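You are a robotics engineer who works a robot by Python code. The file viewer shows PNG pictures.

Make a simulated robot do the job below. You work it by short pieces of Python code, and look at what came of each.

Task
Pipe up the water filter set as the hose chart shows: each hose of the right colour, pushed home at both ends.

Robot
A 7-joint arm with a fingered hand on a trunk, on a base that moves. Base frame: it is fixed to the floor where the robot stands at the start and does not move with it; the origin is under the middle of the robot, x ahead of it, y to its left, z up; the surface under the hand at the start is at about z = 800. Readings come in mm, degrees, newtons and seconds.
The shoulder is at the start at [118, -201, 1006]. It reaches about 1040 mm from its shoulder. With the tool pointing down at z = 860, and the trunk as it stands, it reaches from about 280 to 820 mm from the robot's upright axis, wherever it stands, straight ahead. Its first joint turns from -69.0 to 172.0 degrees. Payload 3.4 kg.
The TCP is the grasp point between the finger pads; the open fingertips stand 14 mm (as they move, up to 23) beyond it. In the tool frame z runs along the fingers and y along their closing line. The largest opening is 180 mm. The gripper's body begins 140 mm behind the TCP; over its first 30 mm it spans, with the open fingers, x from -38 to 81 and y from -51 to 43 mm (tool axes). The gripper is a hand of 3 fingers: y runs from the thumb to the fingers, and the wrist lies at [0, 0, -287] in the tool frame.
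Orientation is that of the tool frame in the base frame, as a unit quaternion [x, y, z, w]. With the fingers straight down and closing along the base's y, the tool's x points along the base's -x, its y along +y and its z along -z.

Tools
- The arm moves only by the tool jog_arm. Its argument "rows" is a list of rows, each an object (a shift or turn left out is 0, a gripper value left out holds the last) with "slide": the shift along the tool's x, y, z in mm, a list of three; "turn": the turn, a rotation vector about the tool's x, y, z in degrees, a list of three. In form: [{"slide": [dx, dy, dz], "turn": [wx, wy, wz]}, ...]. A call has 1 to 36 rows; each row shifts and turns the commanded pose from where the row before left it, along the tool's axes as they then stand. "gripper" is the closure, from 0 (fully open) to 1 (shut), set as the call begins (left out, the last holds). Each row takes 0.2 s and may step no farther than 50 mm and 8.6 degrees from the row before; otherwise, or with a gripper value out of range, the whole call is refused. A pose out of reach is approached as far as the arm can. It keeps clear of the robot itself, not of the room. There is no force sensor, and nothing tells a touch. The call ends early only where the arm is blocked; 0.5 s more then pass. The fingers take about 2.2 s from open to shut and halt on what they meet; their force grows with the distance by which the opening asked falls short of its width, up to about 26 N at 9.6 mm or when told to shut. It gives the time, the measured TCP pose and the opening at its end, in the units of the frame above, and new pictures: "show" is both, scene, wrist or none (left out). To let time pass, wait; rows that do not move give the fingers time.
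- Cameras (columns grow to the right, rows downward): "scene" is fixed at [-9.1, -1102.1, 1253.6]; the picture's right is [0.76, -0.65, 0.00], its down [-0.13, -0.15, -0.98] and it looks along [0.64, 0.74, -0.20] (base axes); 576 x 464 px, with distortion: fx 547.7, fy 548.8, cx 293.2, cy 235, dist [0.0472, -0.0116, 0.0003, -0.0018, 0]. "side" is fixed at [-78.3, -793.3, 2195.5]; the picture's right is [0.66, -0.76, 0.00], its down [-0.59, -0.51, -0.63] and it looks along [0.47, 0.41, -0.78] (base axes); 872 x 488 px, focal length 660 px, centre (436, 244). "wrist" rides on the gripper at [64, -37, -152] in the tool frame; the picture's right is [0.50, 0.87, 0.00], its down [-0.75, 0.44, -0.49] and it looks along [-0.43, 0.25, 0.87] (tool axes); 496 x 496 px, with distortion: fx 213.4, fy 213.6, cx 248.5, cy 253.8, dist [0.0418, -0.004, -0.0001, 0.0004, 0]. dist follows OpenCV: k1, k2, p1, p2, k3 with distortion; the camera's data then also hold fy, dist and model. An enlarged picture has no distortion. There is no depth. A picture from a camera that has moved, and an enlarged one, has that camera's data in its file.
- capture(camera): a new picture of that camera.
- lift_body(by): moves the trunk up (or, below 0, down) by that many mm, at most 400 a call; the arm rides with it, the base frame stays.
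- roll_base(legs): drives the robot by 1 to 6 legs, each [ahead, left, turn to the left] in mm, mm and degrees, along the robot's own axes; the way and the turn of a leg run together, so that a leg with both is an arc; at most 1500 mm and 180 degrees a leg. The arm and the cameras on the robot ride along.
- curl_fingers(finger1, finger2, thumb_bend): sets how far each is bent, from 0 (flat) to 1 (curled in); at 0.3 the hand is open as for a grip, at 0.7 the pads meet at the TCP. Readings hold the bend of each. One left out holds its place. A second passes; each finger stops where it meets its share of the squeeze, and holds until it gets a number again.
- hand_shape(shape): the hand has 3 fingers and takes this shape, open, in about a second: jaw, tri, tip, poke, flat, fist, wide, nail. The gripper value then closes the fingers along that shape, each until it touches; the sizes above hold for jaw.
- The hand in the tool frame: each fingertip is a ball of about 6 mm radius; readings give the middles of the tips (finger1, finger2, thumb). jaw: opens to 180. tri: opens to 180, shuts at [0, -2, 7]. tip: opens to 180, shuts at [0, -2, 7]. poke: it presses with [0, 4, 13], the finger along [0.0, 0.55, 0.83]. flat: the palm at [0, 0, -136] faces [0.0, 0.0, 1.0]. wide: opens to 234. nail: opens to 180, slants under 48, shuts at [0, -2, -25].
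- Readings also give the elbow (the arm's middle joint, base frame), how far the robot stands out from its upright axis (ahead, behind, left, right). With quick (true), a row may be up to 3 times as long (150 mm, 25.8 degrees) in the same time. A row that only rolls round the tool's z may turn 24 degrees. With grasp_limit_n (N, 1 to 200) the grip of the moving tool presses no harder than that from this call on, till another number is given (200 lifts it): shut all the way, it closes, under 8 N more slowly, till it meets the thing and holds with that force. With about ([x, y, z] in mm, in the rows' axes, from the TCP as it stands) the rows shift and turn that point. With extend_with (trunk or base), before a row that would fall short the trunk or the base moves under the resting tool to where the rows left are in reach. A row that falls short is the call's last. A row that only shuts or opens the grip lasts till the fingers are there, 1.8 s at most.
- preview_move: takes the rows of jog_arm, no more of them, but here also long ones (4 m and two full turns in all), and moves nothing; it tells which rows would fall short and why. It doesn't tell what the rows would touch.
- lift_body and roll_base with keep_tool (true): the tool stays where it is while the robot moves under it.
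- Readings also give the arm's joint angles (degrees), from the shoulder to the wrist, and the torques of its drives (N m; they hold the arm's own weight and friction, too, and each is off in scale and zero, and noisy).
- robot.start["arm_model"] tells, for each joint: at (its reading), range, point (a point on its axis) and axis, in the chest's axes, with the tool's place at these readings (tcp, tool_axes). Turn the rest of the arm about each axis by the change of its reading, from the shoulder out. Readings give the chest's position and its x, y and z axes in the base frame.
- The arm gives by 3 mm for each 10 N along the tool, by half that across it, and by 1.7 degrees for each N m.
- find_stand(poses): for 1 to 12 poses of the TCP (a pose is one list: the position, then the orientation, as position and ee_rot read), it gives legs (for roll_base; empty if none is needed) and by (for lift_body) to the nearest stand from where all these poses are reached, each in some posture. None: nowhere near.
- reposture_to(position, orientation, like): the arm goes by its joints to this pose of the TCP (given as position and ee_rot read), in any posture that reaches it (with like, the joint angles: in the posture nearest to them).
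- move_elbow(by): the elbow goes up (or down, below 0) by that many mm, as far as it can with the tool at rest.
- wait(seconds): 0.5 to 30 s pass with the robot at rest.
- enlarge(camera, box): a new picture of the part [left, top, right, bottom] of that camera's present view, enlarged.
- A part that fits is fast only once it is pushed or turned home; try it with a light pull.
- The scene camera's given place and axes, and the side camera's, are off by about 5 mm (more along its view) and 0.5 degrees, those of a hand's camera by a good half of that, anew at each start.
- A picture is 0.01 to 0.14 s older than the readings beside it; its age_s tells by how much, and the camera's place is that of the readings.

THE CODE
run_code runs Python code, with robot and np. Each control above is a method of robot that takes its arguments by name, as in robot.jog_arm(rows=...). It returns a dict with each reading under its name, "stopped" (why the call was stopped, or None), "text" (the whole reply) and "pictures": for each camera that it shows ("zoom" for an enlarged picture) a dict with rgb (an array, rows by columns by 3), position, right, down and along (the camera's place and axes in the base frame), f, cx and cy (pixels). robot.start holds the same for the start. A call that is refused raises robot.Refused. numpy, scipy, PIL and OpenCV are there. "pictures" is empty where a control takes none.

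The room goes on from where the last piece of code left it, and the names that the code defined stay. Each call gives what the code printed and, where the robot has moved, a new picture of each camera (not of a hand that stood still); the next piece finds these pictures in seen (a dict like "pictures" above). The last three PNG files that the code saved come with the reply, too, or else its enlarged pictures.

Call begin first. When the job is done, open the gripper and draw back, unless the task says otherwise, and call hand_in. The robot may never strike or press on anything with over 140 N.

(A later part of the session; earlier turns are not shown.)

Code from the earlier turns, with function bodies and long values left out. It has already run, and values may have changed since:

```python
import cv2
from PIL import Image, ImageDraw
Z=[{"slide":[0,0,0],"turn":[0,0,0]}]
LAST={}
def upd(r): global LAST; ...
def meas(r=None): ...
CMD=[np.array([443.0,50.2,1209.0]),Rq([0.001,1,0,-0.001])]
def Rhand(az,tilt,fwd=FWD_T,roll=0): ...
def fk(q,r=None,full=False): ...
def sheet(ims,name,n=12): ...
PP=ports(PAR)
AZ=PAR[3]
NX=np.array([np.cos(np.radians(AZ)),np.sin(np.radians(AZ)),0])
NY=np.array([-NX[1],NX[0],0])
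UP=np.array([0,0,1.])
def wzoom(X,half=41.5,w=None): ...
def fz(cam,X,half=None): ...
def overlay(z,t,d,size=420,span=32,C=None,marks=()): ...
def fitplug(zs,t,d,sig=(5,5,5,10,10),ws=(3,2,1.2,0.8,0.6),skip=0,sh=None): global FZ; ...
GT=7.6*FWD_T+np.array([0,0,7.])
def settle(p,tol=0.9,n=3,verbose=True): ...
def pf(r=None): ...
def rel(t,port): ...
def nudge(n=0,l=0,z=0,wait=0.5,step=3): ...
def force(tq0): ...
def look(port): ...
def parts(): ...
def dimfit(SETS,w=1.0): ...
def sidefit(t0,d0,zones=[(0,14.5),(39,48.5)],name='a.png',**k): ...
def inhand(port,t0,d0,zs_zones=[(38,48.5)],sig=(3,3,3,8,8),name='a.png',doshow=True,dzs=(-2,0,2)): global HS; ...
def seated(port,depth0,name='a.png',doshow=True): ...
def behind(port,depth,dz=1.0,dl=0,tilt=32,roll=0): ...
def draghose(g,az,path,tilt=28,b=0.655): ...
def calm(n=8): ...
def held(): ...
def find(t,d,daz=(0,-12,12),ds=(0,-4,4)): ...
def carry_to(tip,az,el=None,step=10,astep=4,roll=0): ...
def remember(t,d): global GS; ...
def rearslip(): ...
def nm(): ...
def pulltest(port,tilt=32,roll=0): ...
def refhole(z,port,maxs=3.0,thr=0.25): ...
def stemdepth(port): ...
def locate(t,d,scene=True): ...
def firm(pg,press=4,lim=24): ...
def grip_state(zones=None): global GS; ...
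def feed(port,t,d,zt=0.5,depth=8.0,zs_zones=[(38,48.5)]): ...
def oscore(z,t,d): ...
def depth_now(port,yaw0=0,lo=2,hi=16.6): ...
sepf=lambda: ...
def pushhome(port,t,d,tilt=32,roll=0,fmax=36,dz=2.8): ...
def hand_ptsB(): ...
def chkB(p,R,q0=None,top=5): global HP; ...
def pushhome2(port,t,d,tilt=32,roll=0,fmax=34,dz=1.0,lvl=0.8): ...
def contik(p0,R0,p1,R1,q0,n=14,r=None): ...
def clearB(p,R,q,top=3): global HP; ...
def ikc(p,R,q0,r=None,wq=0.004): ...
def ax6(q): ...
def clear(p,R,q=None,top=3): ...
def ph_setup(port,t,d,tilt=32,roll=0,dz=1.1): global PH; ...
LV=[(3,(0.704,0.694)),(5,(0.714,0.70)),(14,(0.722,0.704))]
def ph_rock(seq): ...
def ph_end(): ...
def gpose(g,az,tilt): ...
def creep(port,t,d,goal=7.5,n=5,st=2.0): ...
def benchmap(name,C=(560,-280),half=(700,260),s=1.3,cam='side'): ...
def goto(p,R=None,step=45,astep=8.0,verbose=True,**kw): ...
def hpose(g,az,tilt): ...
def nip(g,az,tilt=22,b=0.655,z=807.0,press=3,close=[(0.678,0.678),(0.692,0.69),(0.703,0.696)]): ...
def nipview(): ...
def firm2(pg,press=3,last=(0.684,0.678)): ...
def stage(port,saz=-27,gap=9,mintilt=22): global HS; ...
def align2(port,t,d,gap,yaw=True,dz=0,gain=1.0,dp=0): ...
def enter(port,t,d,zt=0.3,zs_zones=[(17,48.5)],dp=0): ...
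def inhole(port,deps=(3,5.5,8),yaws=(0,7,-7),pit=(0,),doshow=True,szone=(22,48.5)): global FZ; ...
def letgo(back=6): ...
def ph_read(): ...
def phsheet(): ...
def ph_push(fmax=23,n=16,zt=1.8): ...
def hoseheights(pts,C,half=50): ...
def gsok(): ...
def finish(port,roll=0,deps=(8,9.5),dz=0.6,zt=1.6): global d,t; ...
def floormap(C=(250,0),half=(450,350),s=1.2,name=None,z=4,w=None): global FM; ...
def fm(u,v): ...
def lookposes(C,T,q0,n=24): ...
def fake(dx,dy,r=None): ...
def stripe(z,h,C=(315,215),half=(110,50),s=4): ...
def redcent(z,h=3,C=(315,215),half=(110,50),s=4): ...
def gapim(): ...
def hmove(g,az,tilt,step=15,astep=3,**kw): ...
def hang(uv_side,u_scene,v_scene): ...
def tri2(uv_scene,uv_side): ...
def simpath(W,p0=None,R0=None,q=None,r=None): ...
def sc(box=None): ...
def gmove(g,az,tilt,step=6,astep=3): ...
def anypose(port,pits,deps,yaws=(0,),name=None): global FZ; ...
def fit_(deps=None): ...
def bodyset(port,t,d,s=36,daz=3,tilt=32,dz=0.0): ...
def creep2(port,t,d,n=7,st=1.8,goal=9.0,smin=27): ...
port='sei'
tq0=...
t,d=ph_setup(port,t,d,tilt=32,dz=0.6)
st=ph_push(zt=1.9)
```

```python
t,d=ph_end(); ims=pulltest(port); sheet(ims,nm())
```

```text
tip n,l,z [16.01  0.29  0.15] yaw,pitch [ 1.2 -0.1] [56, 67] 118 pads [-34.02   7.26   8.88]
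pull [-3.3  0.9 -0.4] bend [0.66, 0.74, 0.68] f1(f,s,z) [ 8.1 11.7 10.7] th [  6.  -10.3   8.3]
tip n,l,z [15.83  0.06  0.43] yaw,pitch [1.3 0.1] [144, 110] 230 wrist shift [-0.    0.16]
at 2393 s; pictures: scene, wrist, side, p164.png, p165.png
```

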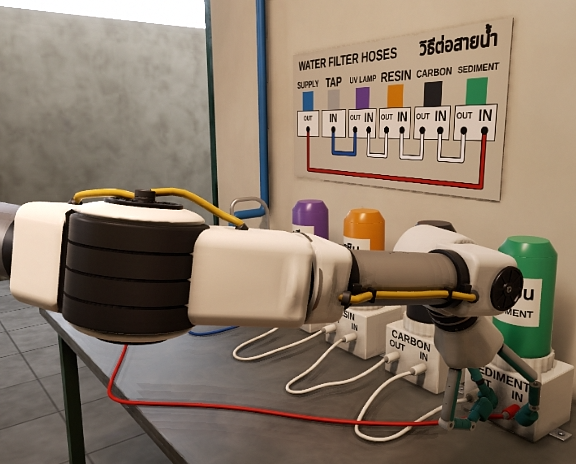

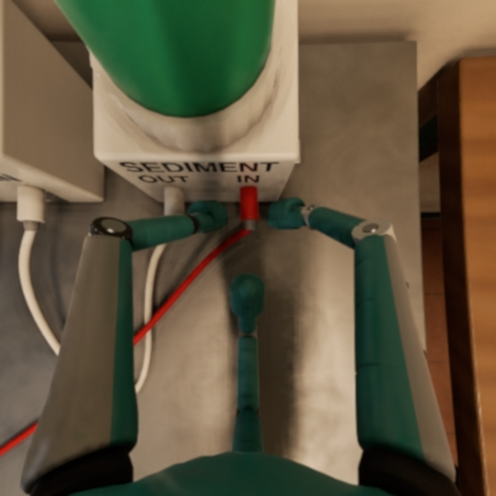

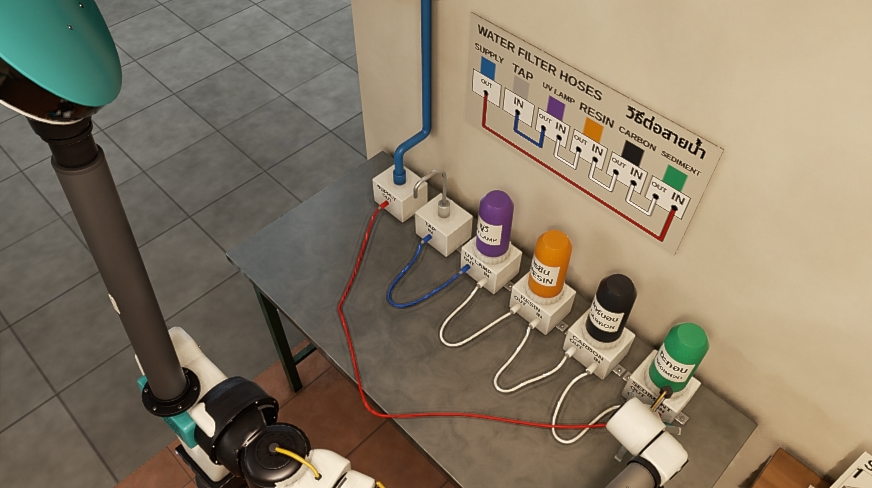

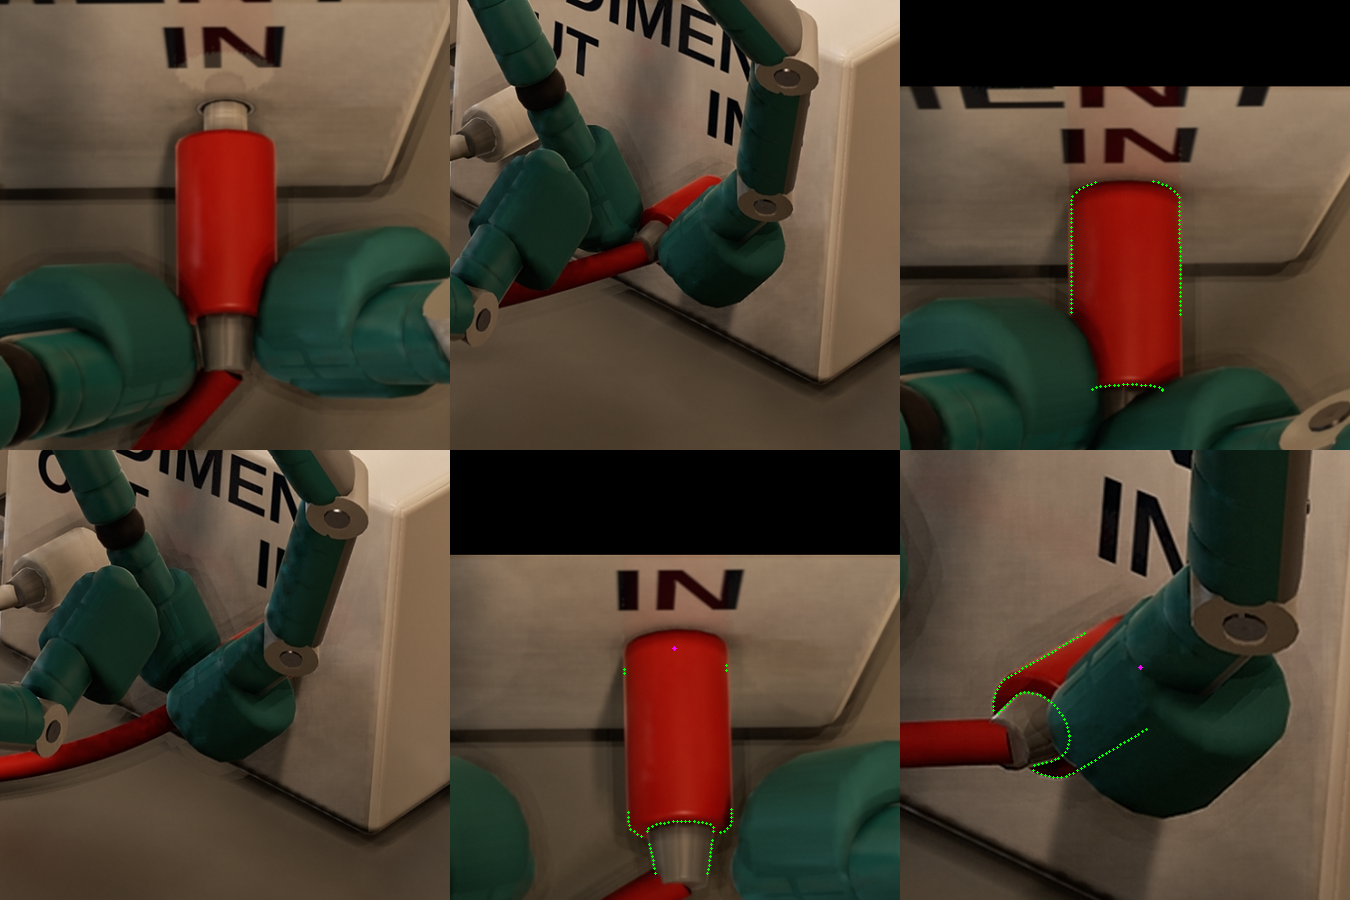

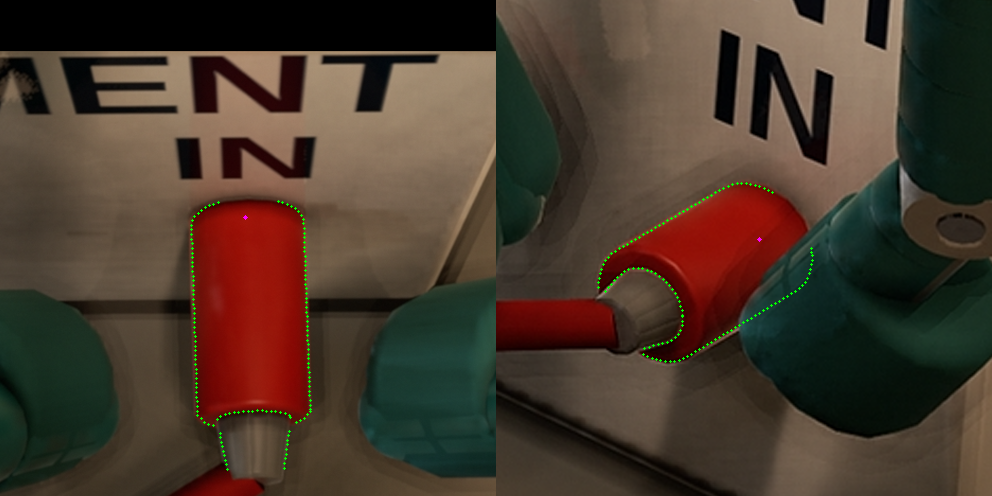

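```python
upd(robot.curl_fingers(finger1=0.6,thumb_bend=0.6)); nudge(n=-12,z=32,step=8)
R=Rhand(AZ,30); ims=[]; ims2=[]; DEP={}
for pt in ['seo','cai','cao','rei','reo','uvi','uvo','tap']:
    p=PP[pt]-NX*42+UP*32-R@GT
    q,e=contik(CMD[0],CMD[1],p,R,LAST['joint angles'],n=4); c=clear(p,R,q,2)
    if e>1 or c[0][1]<12: print(pt,'skip',e,c); continue
    goto(p,R,step=20,verbose=False); upd(robot.wait(seconds=0.9))
    print(pt,c[0],end=' '); t,d=seated(pt,15.7,doshow=False); DEP[pt]=rel(t,pt)[0]
    ims.append(overlay(FZ[0],t,d,size=400,span=26)); ims2.append(cv2.resize(wzoom(PP[pt]-NX*10)['rgb'][98:398,98:398],(400,400),interpolation=cv2.INTER_CUBIC))
sheet(ims2,nm(),4)
```

```text
seo (('finger', 'ring5'), 35) tip n,l,z [15.04 -0.36  0.23] yaw,pitch [ 0.6 -0.5] [142, 134] 197 wrist shift [-0.99  0.32]
cai (('finger', 'ring4'), 35) tip n,l,z [15.55 -0.34 -0.05] yaw,pitch [ 0.2 -0.2] [141, 125] 182 wrist shift [-0.69 -0.12]
cao (('finger', 'ring4'), 35) tip n,l,z [15.44 -0.52 -0.27] yaw,pitch [-0.2 -1.1] [142, 121] 218 wrist shift [-0.53 -0.57]
rei (('finger', 'ring3'), 35) tip n,l,z [14.63 -1.1   0.07] yaw,pitch [ 0.1 -1.7] [135, 122] 187 wrist shift [ 0.13 -0.11]
reo (('finger', 'ring3'), 35) tip n,l,z [15.3  -0.84 -0.04] yaw,pitch [-0.3 -0.3] [133, 127] 171 wrist shift [-0.11 -0.25]
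uvi (('finger', 'ring2'), 35) tip n,l,z [15.64 -0.25  0.3 ] yaw,pitch [ 1.1 -0. ] [138, 133] 228 wrist shift [-0.31  0.21]
uvo (('finger', 'ring2'), 35) tip n,l,z [15.62 -0.71  0.12] yaw,pitch [-0.4  0.7] [142, 136] 258 wrist shift [-0.59  0.95]
tap skip 0.001564641392709219 [(('camera', 'spout'), -14), (('palm', 'spout'), 26)]
at 2412 s; pictures: scene, wrist, side, p166.png
```

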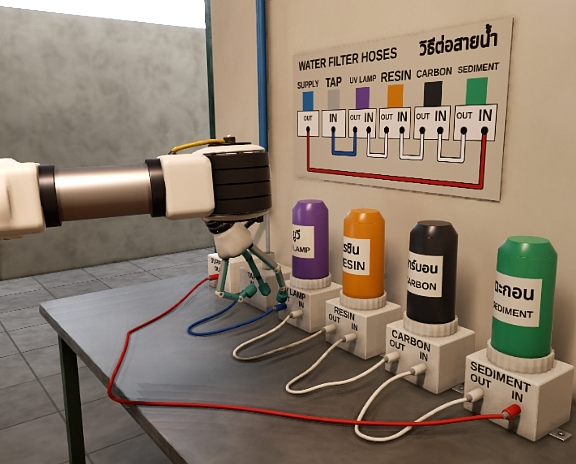

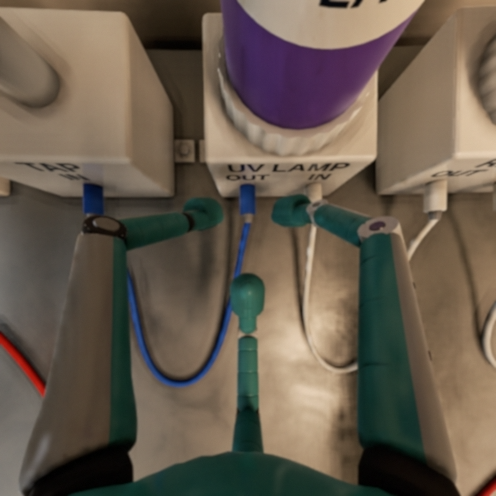

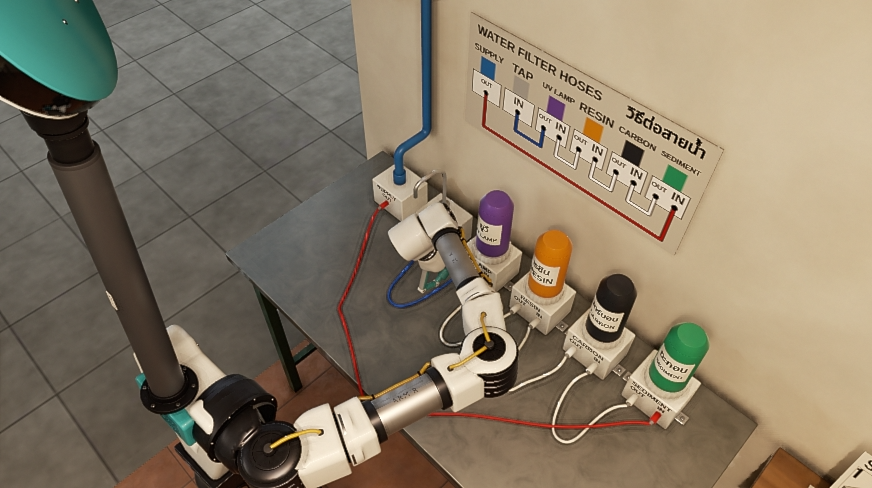

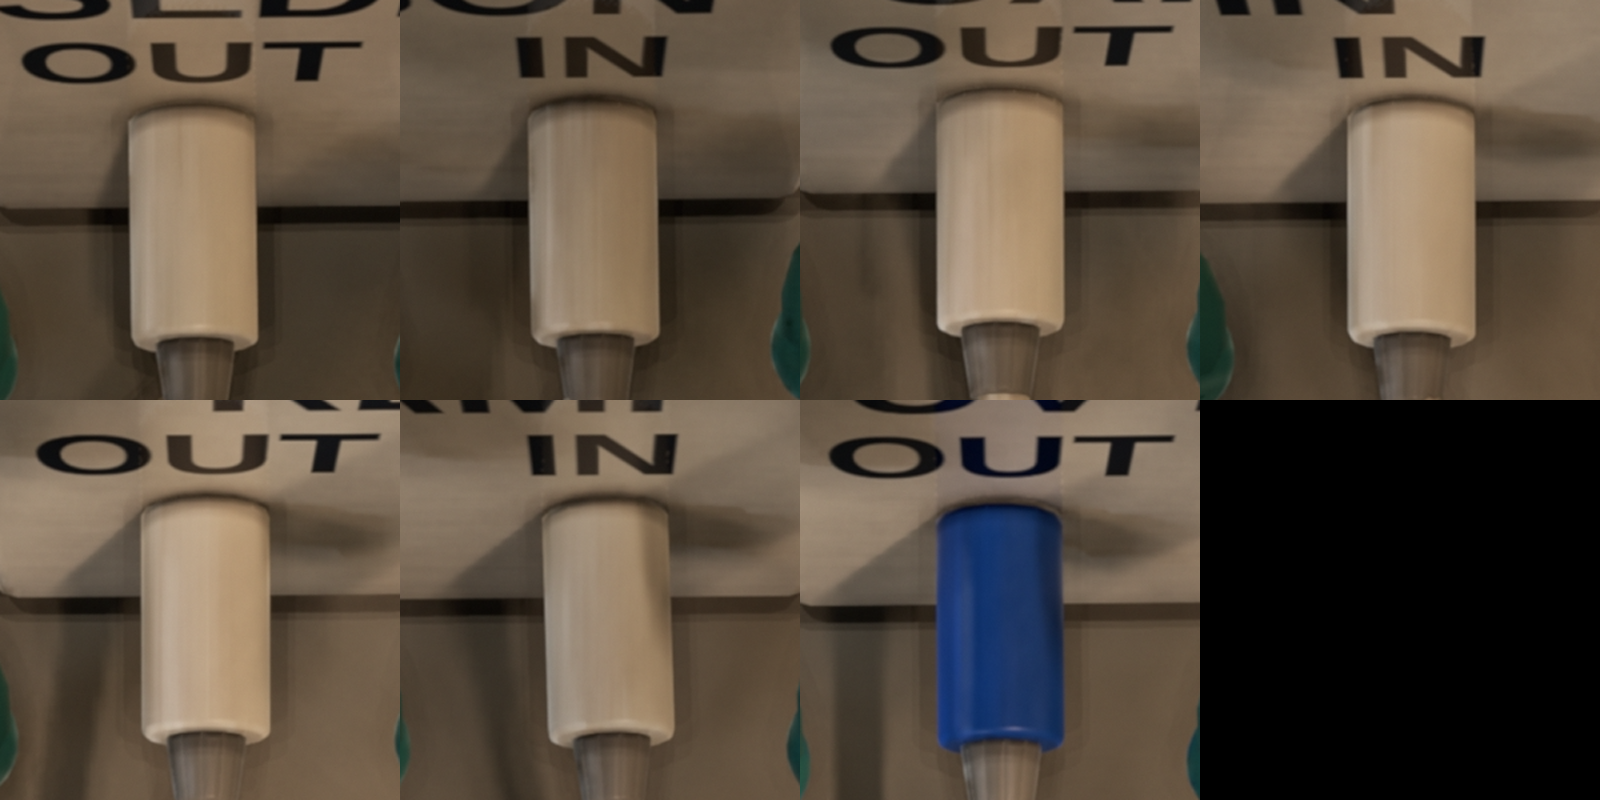

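```python
def hover(pt,tilt=30,n=42,z=32):
    R=Rhand(AZ,tilt); p=PP[pt]-NX*n+UP*z-R@GT; goto(p,R,step=15,verbose=False); upd(robot.wait(seconds=0.9))
    return cv2.resize(wzoom(PP[pt]-NX*10)['rgb'][98:398,98:398],(600,600),interpolation=cv2.INTER_CUBIC)
def repush(pt):
    global t,d,port
    port=pt; a=hover(pt); t,d=PP[pt]+NX*15.4,NX.copy()
    upd(robot.curl_fingers(finger1=0.63,thumb_bend=0.63))
    R=Rhand(AZ,32); goto(PP[pt]-NX*36+UP*2-R@GT,R,step=6,verbose=False); upd(robot.wait(seconds=0.5))
    tg=PP[pt]-NX*(48.5-15.5)+UP*0.8+NY*0.3-R@GT; settle(tg,n=3)
    for b in [(0.665,0.665),(0.68,0.68),(0.692,0.688)]: upd(robot.curl_fingers(finger1=b[0],thumb_bend=b[1]))
    upd(robot.jog_arm(rows=Z,grasp_limit_n=200)); upd(robot.curl_fingers(finger1=0.702,thumb_bend=0.693)); print(pf(),sepf())
    global PH
    PH=dict(port=pt,e=np.zeros(3),tq0=np.array(LAST['joint torques']),lev=0,dep=15,ims=[cv2.resize(i,(450,450)) for i in look(pt)],F=np.zeros(3),k=0,home=0,c0=CMD[0].copy(),upv=UP)
    for k in range(8):
        nudge(n=2.2); F,g,dn,tp=ph_read()
        if F[0]>19 or sepf()<9 or sepf()>21 or tp[0]>-28: break
        if PH['lev']<3 and F[0]>LV[PH['lev']][0]: b=LV[PH['lev']][1]; upd(robot.curl_fingers(finger1=b[0],thumb_bend=b[1])); PH['lev']+=1
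    mid=cv2.resize(PH['ims'][-1],(600,600))
    back=rel(CMD[0]-meas()[0]+PP[pt],pt)[0]; nudge(n=-0.8*back,step=5)
    upd(robot.curl_fingers(finger1=0.635,thumb_bend=0.635)); upd(robot.jog_arm(rows=Z,grasp_limit_n=12)); nudge(n=-6,z=12,step=6)
    upd(robot.curl_fingers(finger1=0.6,thumb_bend=0.6)); b=hover(pt); seated(pt,15.7,doshow=False); return [a,mid,b]
ims=repush('uvo'); sheet(ims,nm())
```

```text
settled [ 0.98 -0.06  0.16] cmd off [-1.77  1.26  2.32]
bend [0.69, 0.74, 0.7] f1(f,s,z) [3.  6.7 8.5] th [ 4.2 -6.7  7.6] 13.495925310996649
cmd [ 2.2 -0.   0. ] pad [-31.1   1.8   0.6] tips [-34.3   0.8  -2.3] F [ 4.8 -0.7 -0.4] sep 15.5 depth 15.7 yaw -1.8
cmd [ 4.4 -0.   0. ] pad [-29.8   0.7   0.2] tips [-32.3   1.1  -2.6] F [6.8 0.3 1.1] sep 15.6 depth 16.0 yaw -1.5
cmd [ 6.6 -0.   0. ] pad [-29.3  -0.1  -0.6] tips [-33.5   0.8  -3.4] F [12.4  2.7  2.2] sep 12.5 depth 16.1 yaw -3.3
cmd [ 8.8 -0.   0. ] pad [-27.1   0.8  -1. ] tips [-31.3   1.5  -3.2] F [15.2  1.8  2.7] sep 12.3 depth 17.5 yaw -3.8
cmd [11. -0.  0.] pad [-24.7   0.8  -3.1] tips [-30.7   1.5  -5.8] F [13.7  2.6  4.7] sep 10.7 depth 17.0 yaw -2.8
cmd [13.2 -0.   0. ] pad [-24.8   0.8  -3.2] tips [-30.1   1.9  -4.8] F [16.9  2.5  3.6] sep 9.3 depth 17.0 yaw -1.1
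cmd [15.4 -0.   0. ] pad [-24.4  -0.4  -3.6] tips [-30.7   1.1  -6.7] F [22.6  1.8  7.3] sep 8.6 depth 16.9 yaw -2.3
tip n,l,z [15.83 -0.92  0.11] yaw,pitch [-0.9 -0.7] [143, 131] 243 wrist shift [-0.08  0.36]
at 2444 s; pictures: scene, wrist, side, p167.png
```

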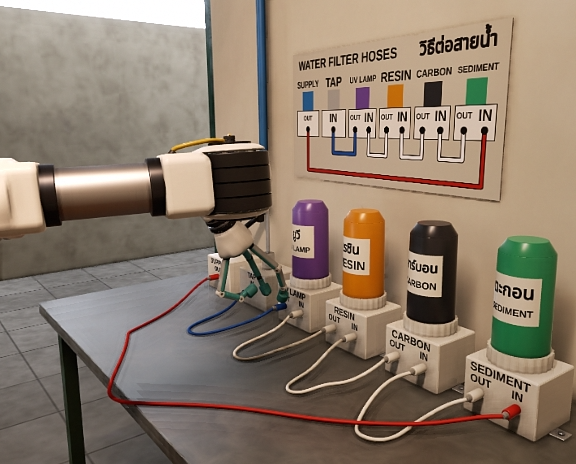

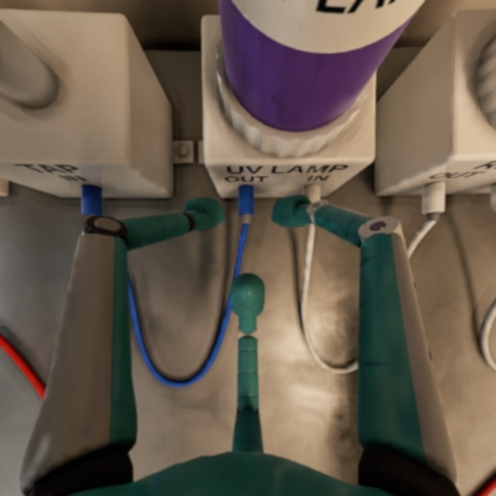

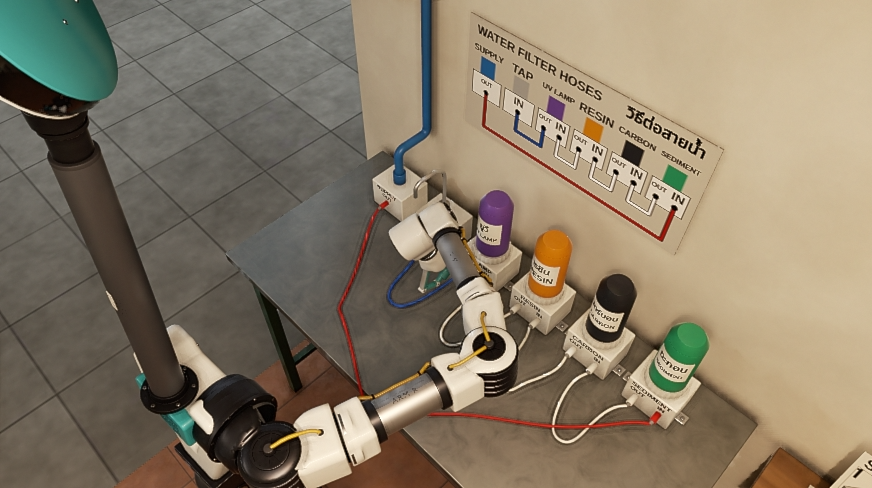

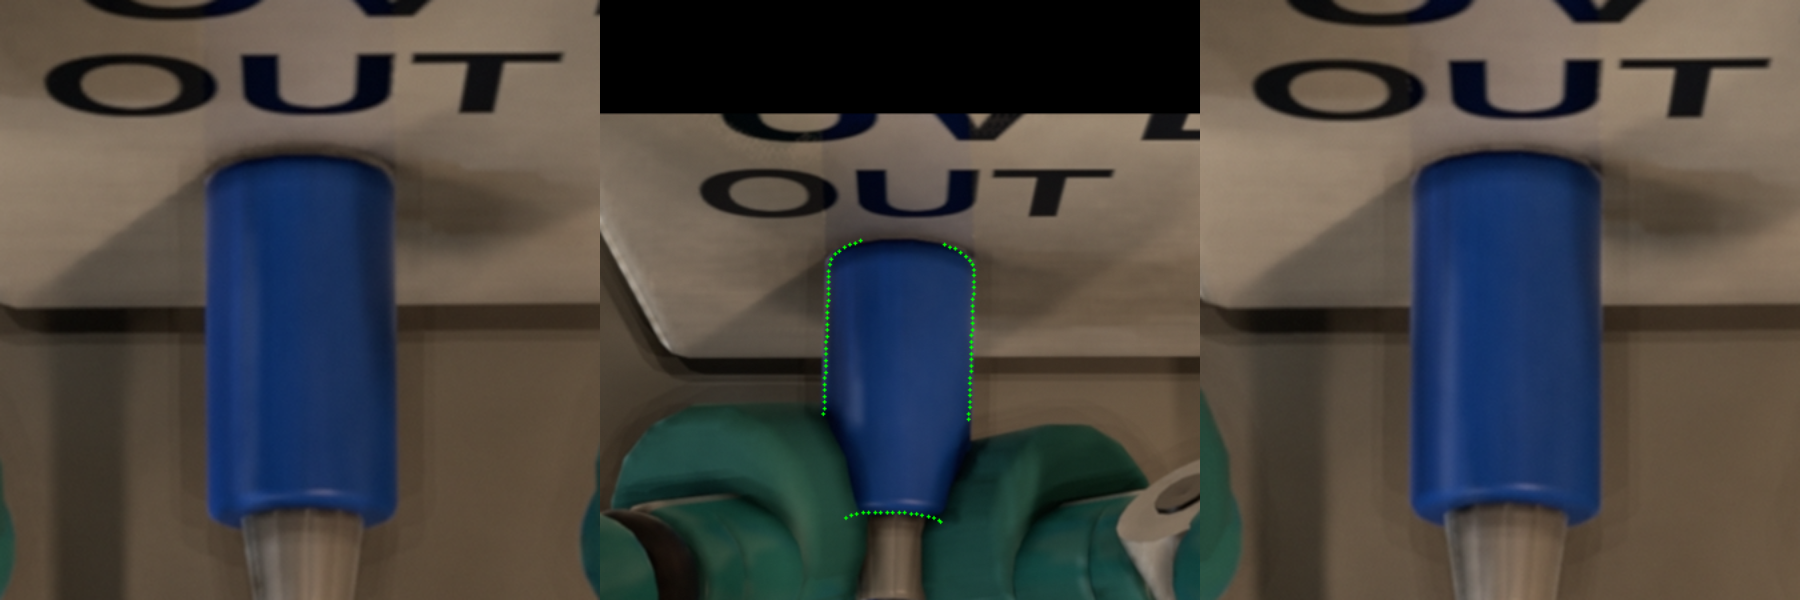

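```python
def repush(pt):
    global t,d,port,PH
    port=pt; a=hover(pt); t,d=PP[pt]+NX*15.4,NX.copy()
    upd(robot.curl_fingers(finger1=0.63,thumb_bend=0.63))
    R=Rhand(AZ,32); goto(PP[pt]-NX*36+UP*2-R@GT,R,step=6,verbose=False); upd(robot.wait(seconds=0.5))
    tg=PP[pt]-NX*(48.5-15.5)+UP*1.0+NY*0.0-R@GT; settle(tg,n=3)
    for b in [(0.665,0.665),(0.68,0.68),(0.692,0.688)]: upd(robot.curl_fingers(finger1=b[0],thumb_bend=b[1]))
    upd(robot.jog_arm(rows=Z,grasp_limit_n=200)); upd(robot.curl_fingers(finger1=0.702,thumb_bend=0.693)); print(pf(),sepf())
    PH=dict(port=pt,e=np.zeros(3),tq0=np.array(LAST['joint torques']),lev=0,dep=15,ims=[cv2.resize(i,(450,450)) for i in look(pt)],F=np.zeros(3),k=0,home=0,c0=CMD[0].copy(),upv=UP)
    print(ph_push(fmax=20,n=9,zt=1.8))
    mid=cv2.resize(PH['ims'][-1],(600,600))
    back=rel(CMD[0]-meas()[0]+PP[pt],pt)[0]; nudge(n=-0.8*back,step=5)
    upd(robot.curl_fingers(finger1=0.635,thumb_bend=0.635)); upd(robot.jog_arm(rows=Z,grasp_limit_n=12)); nudge(n=-6,z=12,step=6)
    upd(robot.curl_fingers(finger1=0.6,thumb_bend=0.6)); b=hover(pt); seated(pt,15.7,doshow=False); return [a,mid,b]
ims=repush('uvi'); ims+=repush('reo'); sheet(ims,nm(),3)
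```

```text
settled [ 0.24 -0.1  -0.44] cmd off [-1.49  0.97  1.97]
bend [0.7, 0.74, 0.68] f1(f,s,z) [ 0.7  4.8 10.1] th [ 4.2 -7.1  6. ] 13.008458786497346
cmd [2.5 0.  0. ] pad [-30.5   0.    0.2] tips [-35.4   1.   -3.2] F [4.2 0.7 1.8] sep 12.4 depth 16.5 yaw -0.3
cmd [ 5.   0.  -0.6] pad [-30.5   1.    0.5] tips [-33.1   1.4  -1.8] F [ 6.8  0.6 -1.1] sep 17.1 depth 14.8 yaw -1.5
cmd [ 7.5 -0.5  0.9] pad [-25.1   3.1   1.5] tips [-32.3   0.3  -1.8] F [ 5.5 -3.7  3.2] sep 6.1 depth 17.3 yaw 2.4
lost the ferrule
lost
tip n,l,z [15.52 -1.03  0.02] yaw,pitch [-0.4 -1. ] [133, 133] 232 wrist shift [-0.08 -0.03]
settled [-0.06 -0.55  0.66] cmd off [-1.41 -1.2   1.46]
bend [0.7, 0.74, 0.67] f1(f,s,z) [2.8 1.6 9.1] th [ 5.2 -9.   5.8] 11.370576062803503
cmd [ 2.5 -0.   0. ] pad [-30.8  -0.7  -2. ] tips [-34.5   2.   -4.4] F [4.1 0.2 0.1] sep 11.5 depth 16.2 yaw -0.3
cmd [ 5.  -0.   1.1] pad [-29.3  -1.8  -0.7] tips [-33.8   1.6  -2. ] F [ 7.3 -0.1  3.8] sep 12.0 depth 16.5 yaw -1.8
cmd [ 7.5 -0.6  2.5] pad [-29.1  -1.2   0.2] tips [-30.6  -1.6  -1.5] F [10.4 -2.7  4.5] sep 15.9 depth 16.4 yaw 1.2
cmd [10.  -0.1  3.3] pad [-29.7  -1.2   1.4] tips [-32.1  -0.3  -0.7] F [17.4 -0.4  1.7] sep 14.2 depth 16.5 yaw -1.3
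home
tip n,l,z [16.2   0.31 -0.31] yaw,pitch [-0.5 -1.4] [136, 127] 166 wrist shift [-1.15  0.12]
at 2499 s; pictures: scene, wrist, side, p168.png
```

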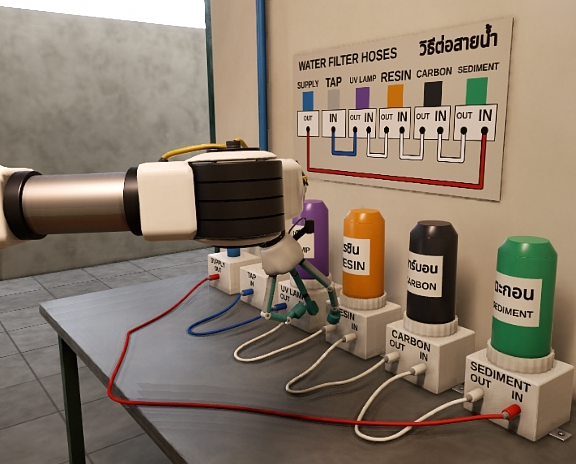

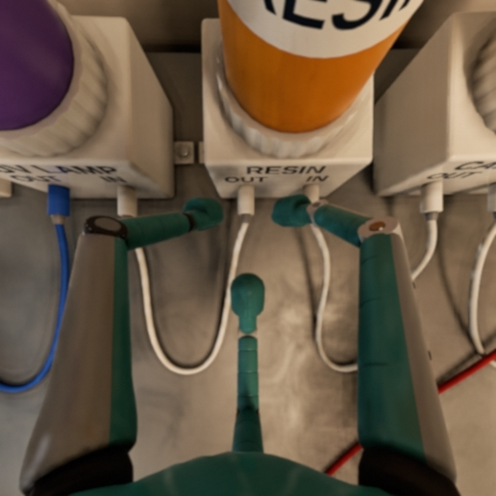

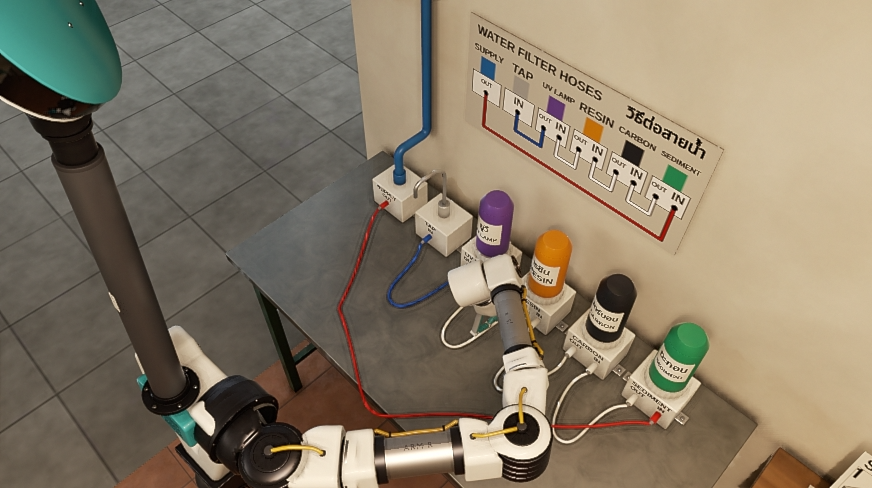

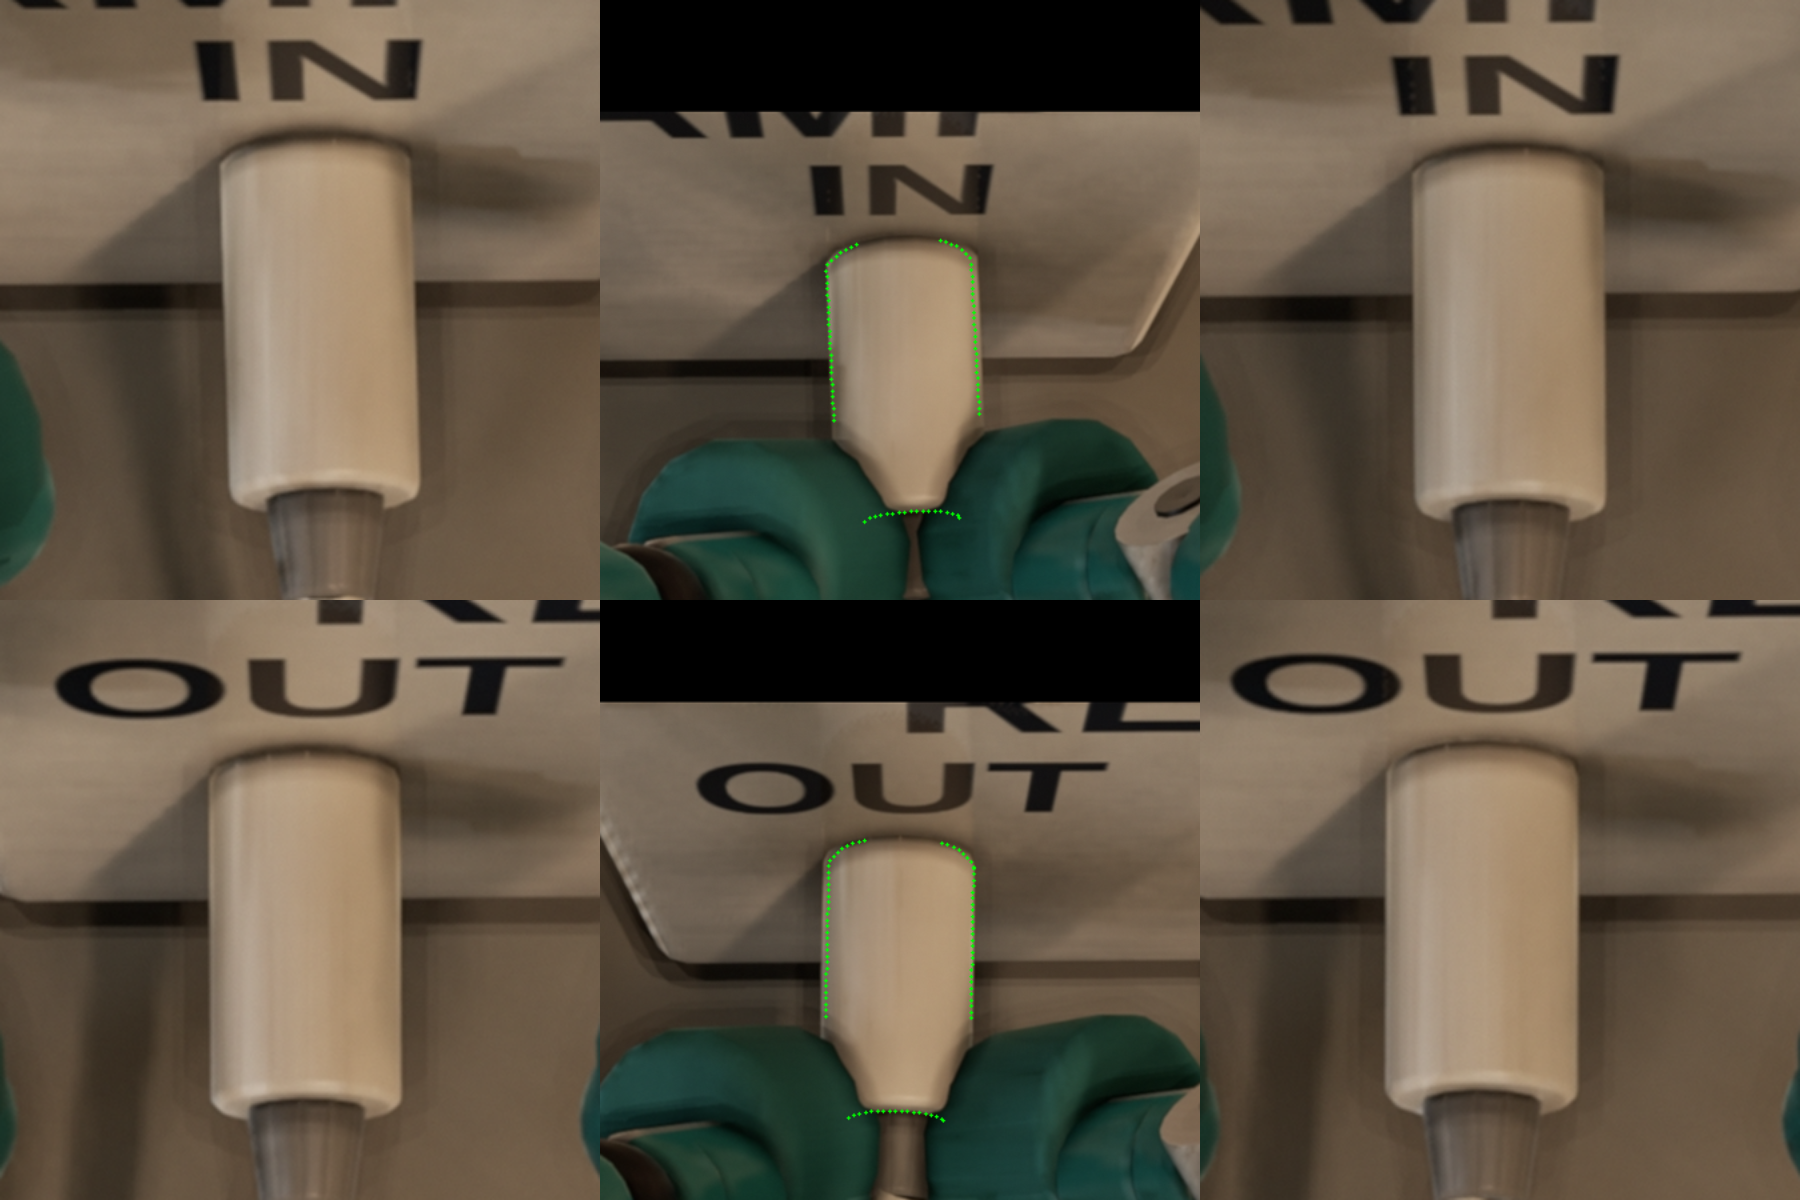

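```python
R=Rhand(AZ,30); p=PP['tap']-NX*48-NY*62+UP*32-R@GT
for a in np.linspace(0,1,6):
    pp=CMD[0]+(p-CMD[0])*a; q,e=ikc(pp,R,LAST['joint angles']); print(round(e,1),clear(pp,R,q,2))
q,e=ikc(p,R,LAST['joint angles'])
if clear(p,R,q,1)[0][1]>14:
    goto(p,R,step=15,verbose=False); upd(robot.wait(seconds=1))
    seated('tap',15.7,doshow=False)
    sheet([cv2.resize(wzoom(PP['tap']-NX*10)['rgb'][98:398,98:398],(600,600),interpolation=cv2.INTER_CUBIC),cv2.resize(wzoom(PP['uvo']-NX*10)['rgb'][98:398,98:398],(600,600),interpolation=cv2.INTER_CUBIC)],nm())
```

```text
0.0 [(('finger', 'ring3'), 35), (('finger', 'box3'), 37)]
0.0 [(('finger', 'box3'), 38), (('finger', 'box2'), 38)]
0.0 [(('finger', 'ring2'), 37), (('finger', 'box2'), 39)]
0.0 [(('finger', 'box2'), 40), (('finger', 'ring2'), 44)]
0.0 [(('finger', 'ring2'), 40), (('finger', 'box2'), 41)]
0.0 [(('camera', 'spout'), 33), (('finger', 'box1'), 42)]
tip n,l,z [16.48 -0.52  0.18] yaw,pitch [-0.5  0.9] [103, 140] 232 wrist shift [ 0.74 -0.72]
at 2504 s; pictures: scene, wrist, side, p169.png
```

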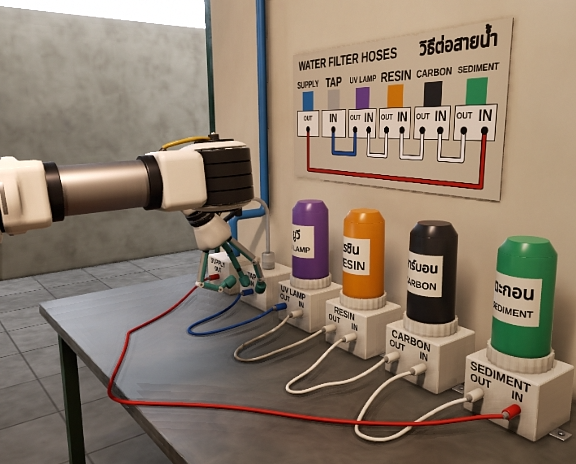

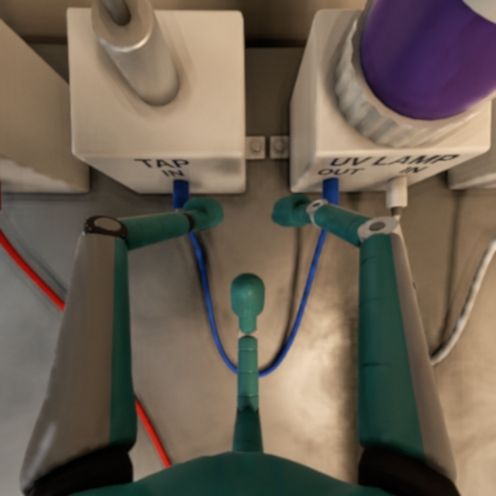

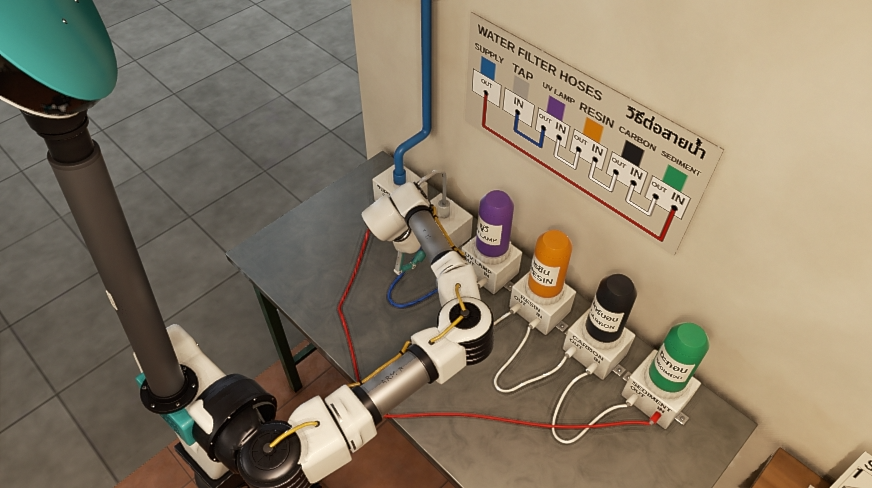

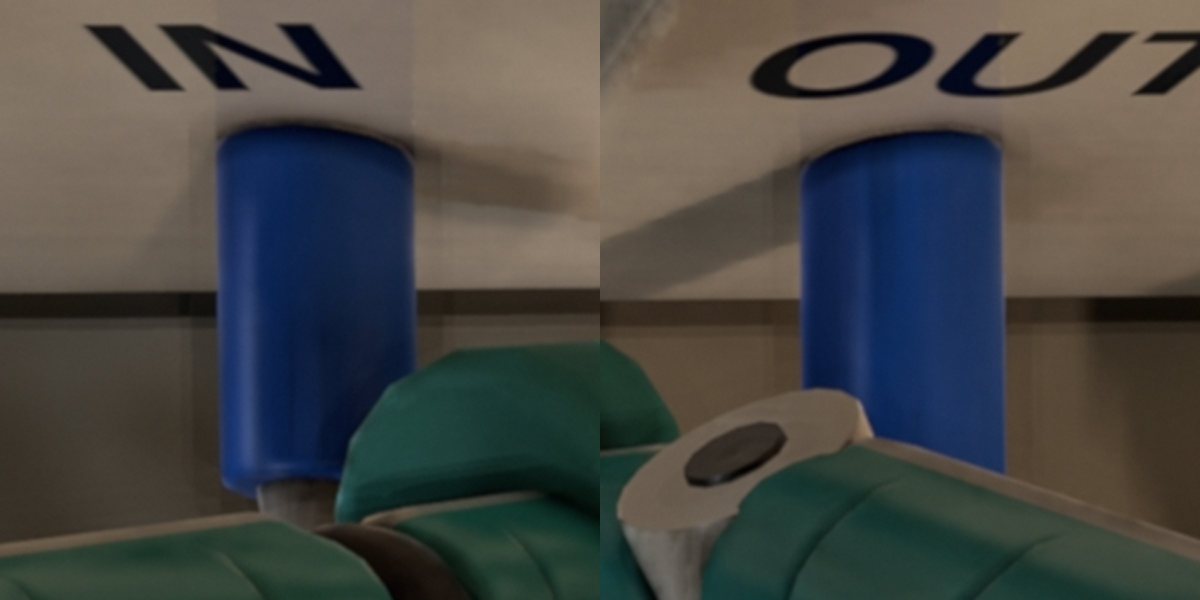

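```python
nudge(n=-60,z=40,step=15)
p,R=gpose([430,0,1010],-4,20); q,e=contik(CMD[0],CMD[1],p,R,LAST['joint angles']); print(q.round(0),e,clear(p,R,q),fk(q,full=True)[2][3])
goto(p,R,step=25)
upd(robot.hand_shape(shape='jaw')); upd(robot.jog_arm(rows=Z,gripper=0,grasp_limit_n=200))
r=upd(robot.roll_base(legs=[[-130,150,0]])); upd(robot.wait(seconds=8)); CMD[0],CMD[1]=meas(); print(LAST['position'],LAST['finger_gap'],LAST['robot x, y, heading'])
Image.fromarray(robot.enlarge(camera='scene',box=[280,10,530,210])['pictures']['zoom']['rgb']).save(nm())
a=robot.enlarge(camera='scene',box=[180,225,370,378])['pictures']['zoom']['rgb']; b=robot.enlarge(camera='scene',box=[350,300,554,464])['pictures']['zoom']['rgb']
sheet([a,b],nm())
for pt in PP: 
    t0=PP[pt]+NX*15.7; zs=fz('scene',PP[pt]-NX*20); zs['zones']=[(15.5,48.5)]
    t_,d_,info=fitplug([zs],t0,NX.copy(),sig=(4,0.2,0.5,1,3),sh=[0.05],ws=(3,2,1,0.6)); print(pt,rel(t_,pt).round(1),info['inl'])
```

```text
[114.   3. -85. 102. -90.  96.  42.] 0.0005193755813549482 [(('third', 'table'), 230), (('finger', 'table'), 233), (('finger', 'spout'), 261)] [ 410.88 -338.22 1283.96]
at [ 420.49    0.67 1013.98] err [ 3.41 -1.17 -3.08] [-0.33 -0.23  0.06] q [111.7, 2.2, -82.2, 101.6, -92.9, 100.0, 42.2]
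[292.7, 153.0, 1010.4] 180.0 [-133.7, 8.5, -0.1]
sup [16.8  0.1 -0. ] 135
tap [16.8  0.1  0.2] 136
uvo [16.6  0.1  0. ] 125
uvi [15.9 -0.  -0.1] 112
reo [15.9 -0.  -0.1] 87
rei [16.  -0.  -0.1] 119
cao [16.3  0.   0.1] 89
cai [16.8  0.   0.1] 92
seo [17.3  0.1  0. ] 89
sei [17.6  0.1 -0.1] 109
at 2520 s; pictures: scene, wrist, side, p170.png, p171.png
```

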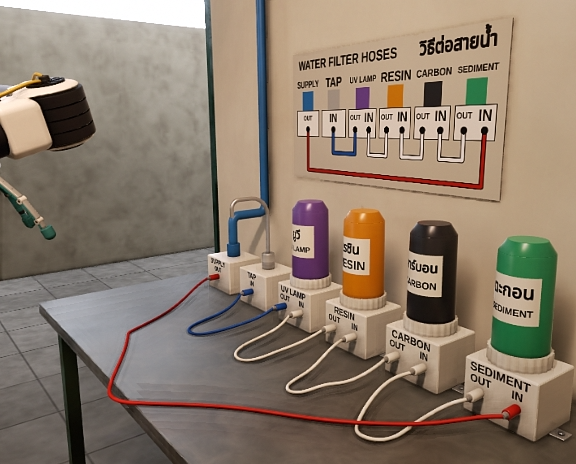

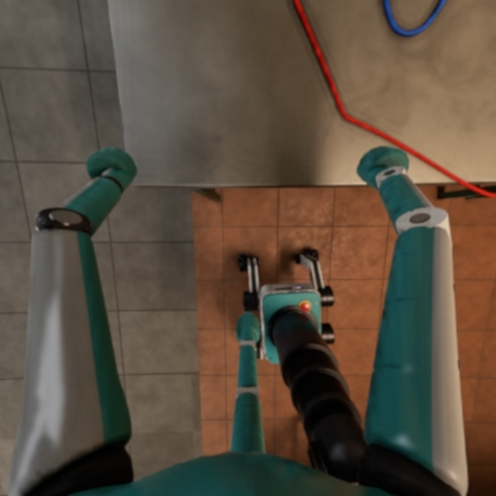

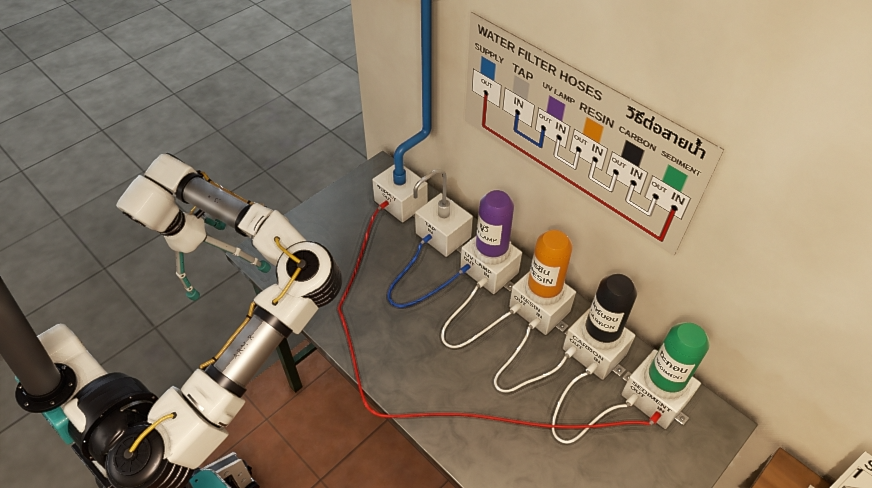

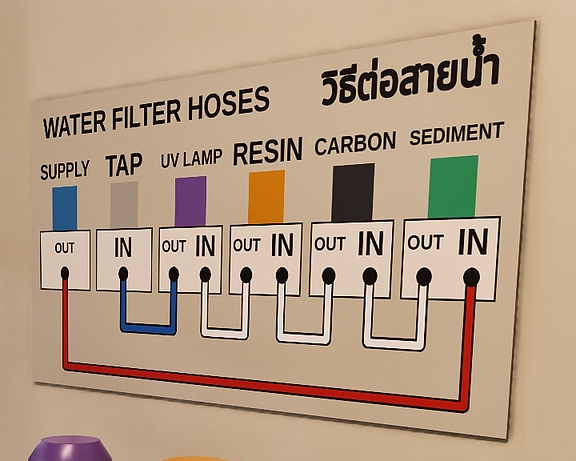

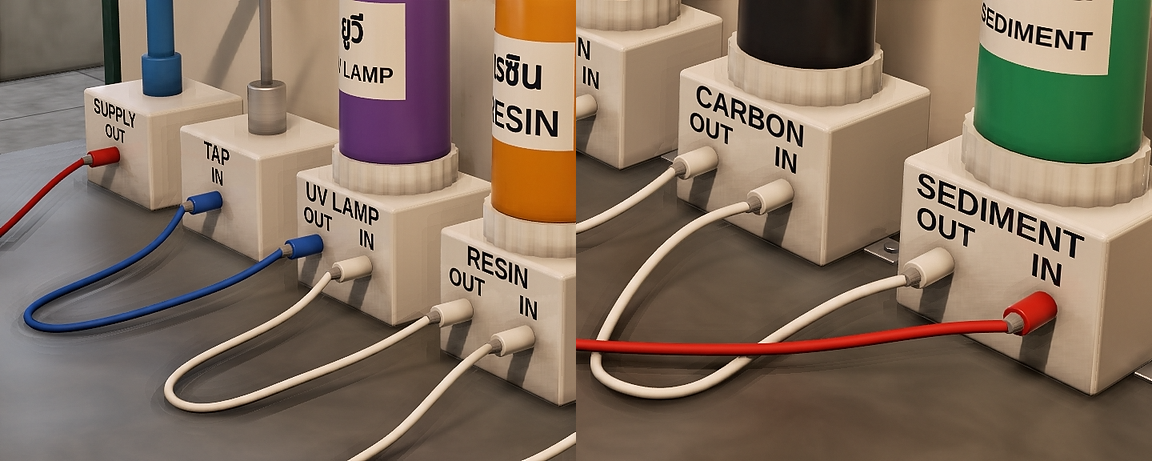

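Request:
hand_in()

```text
Handed in.
```

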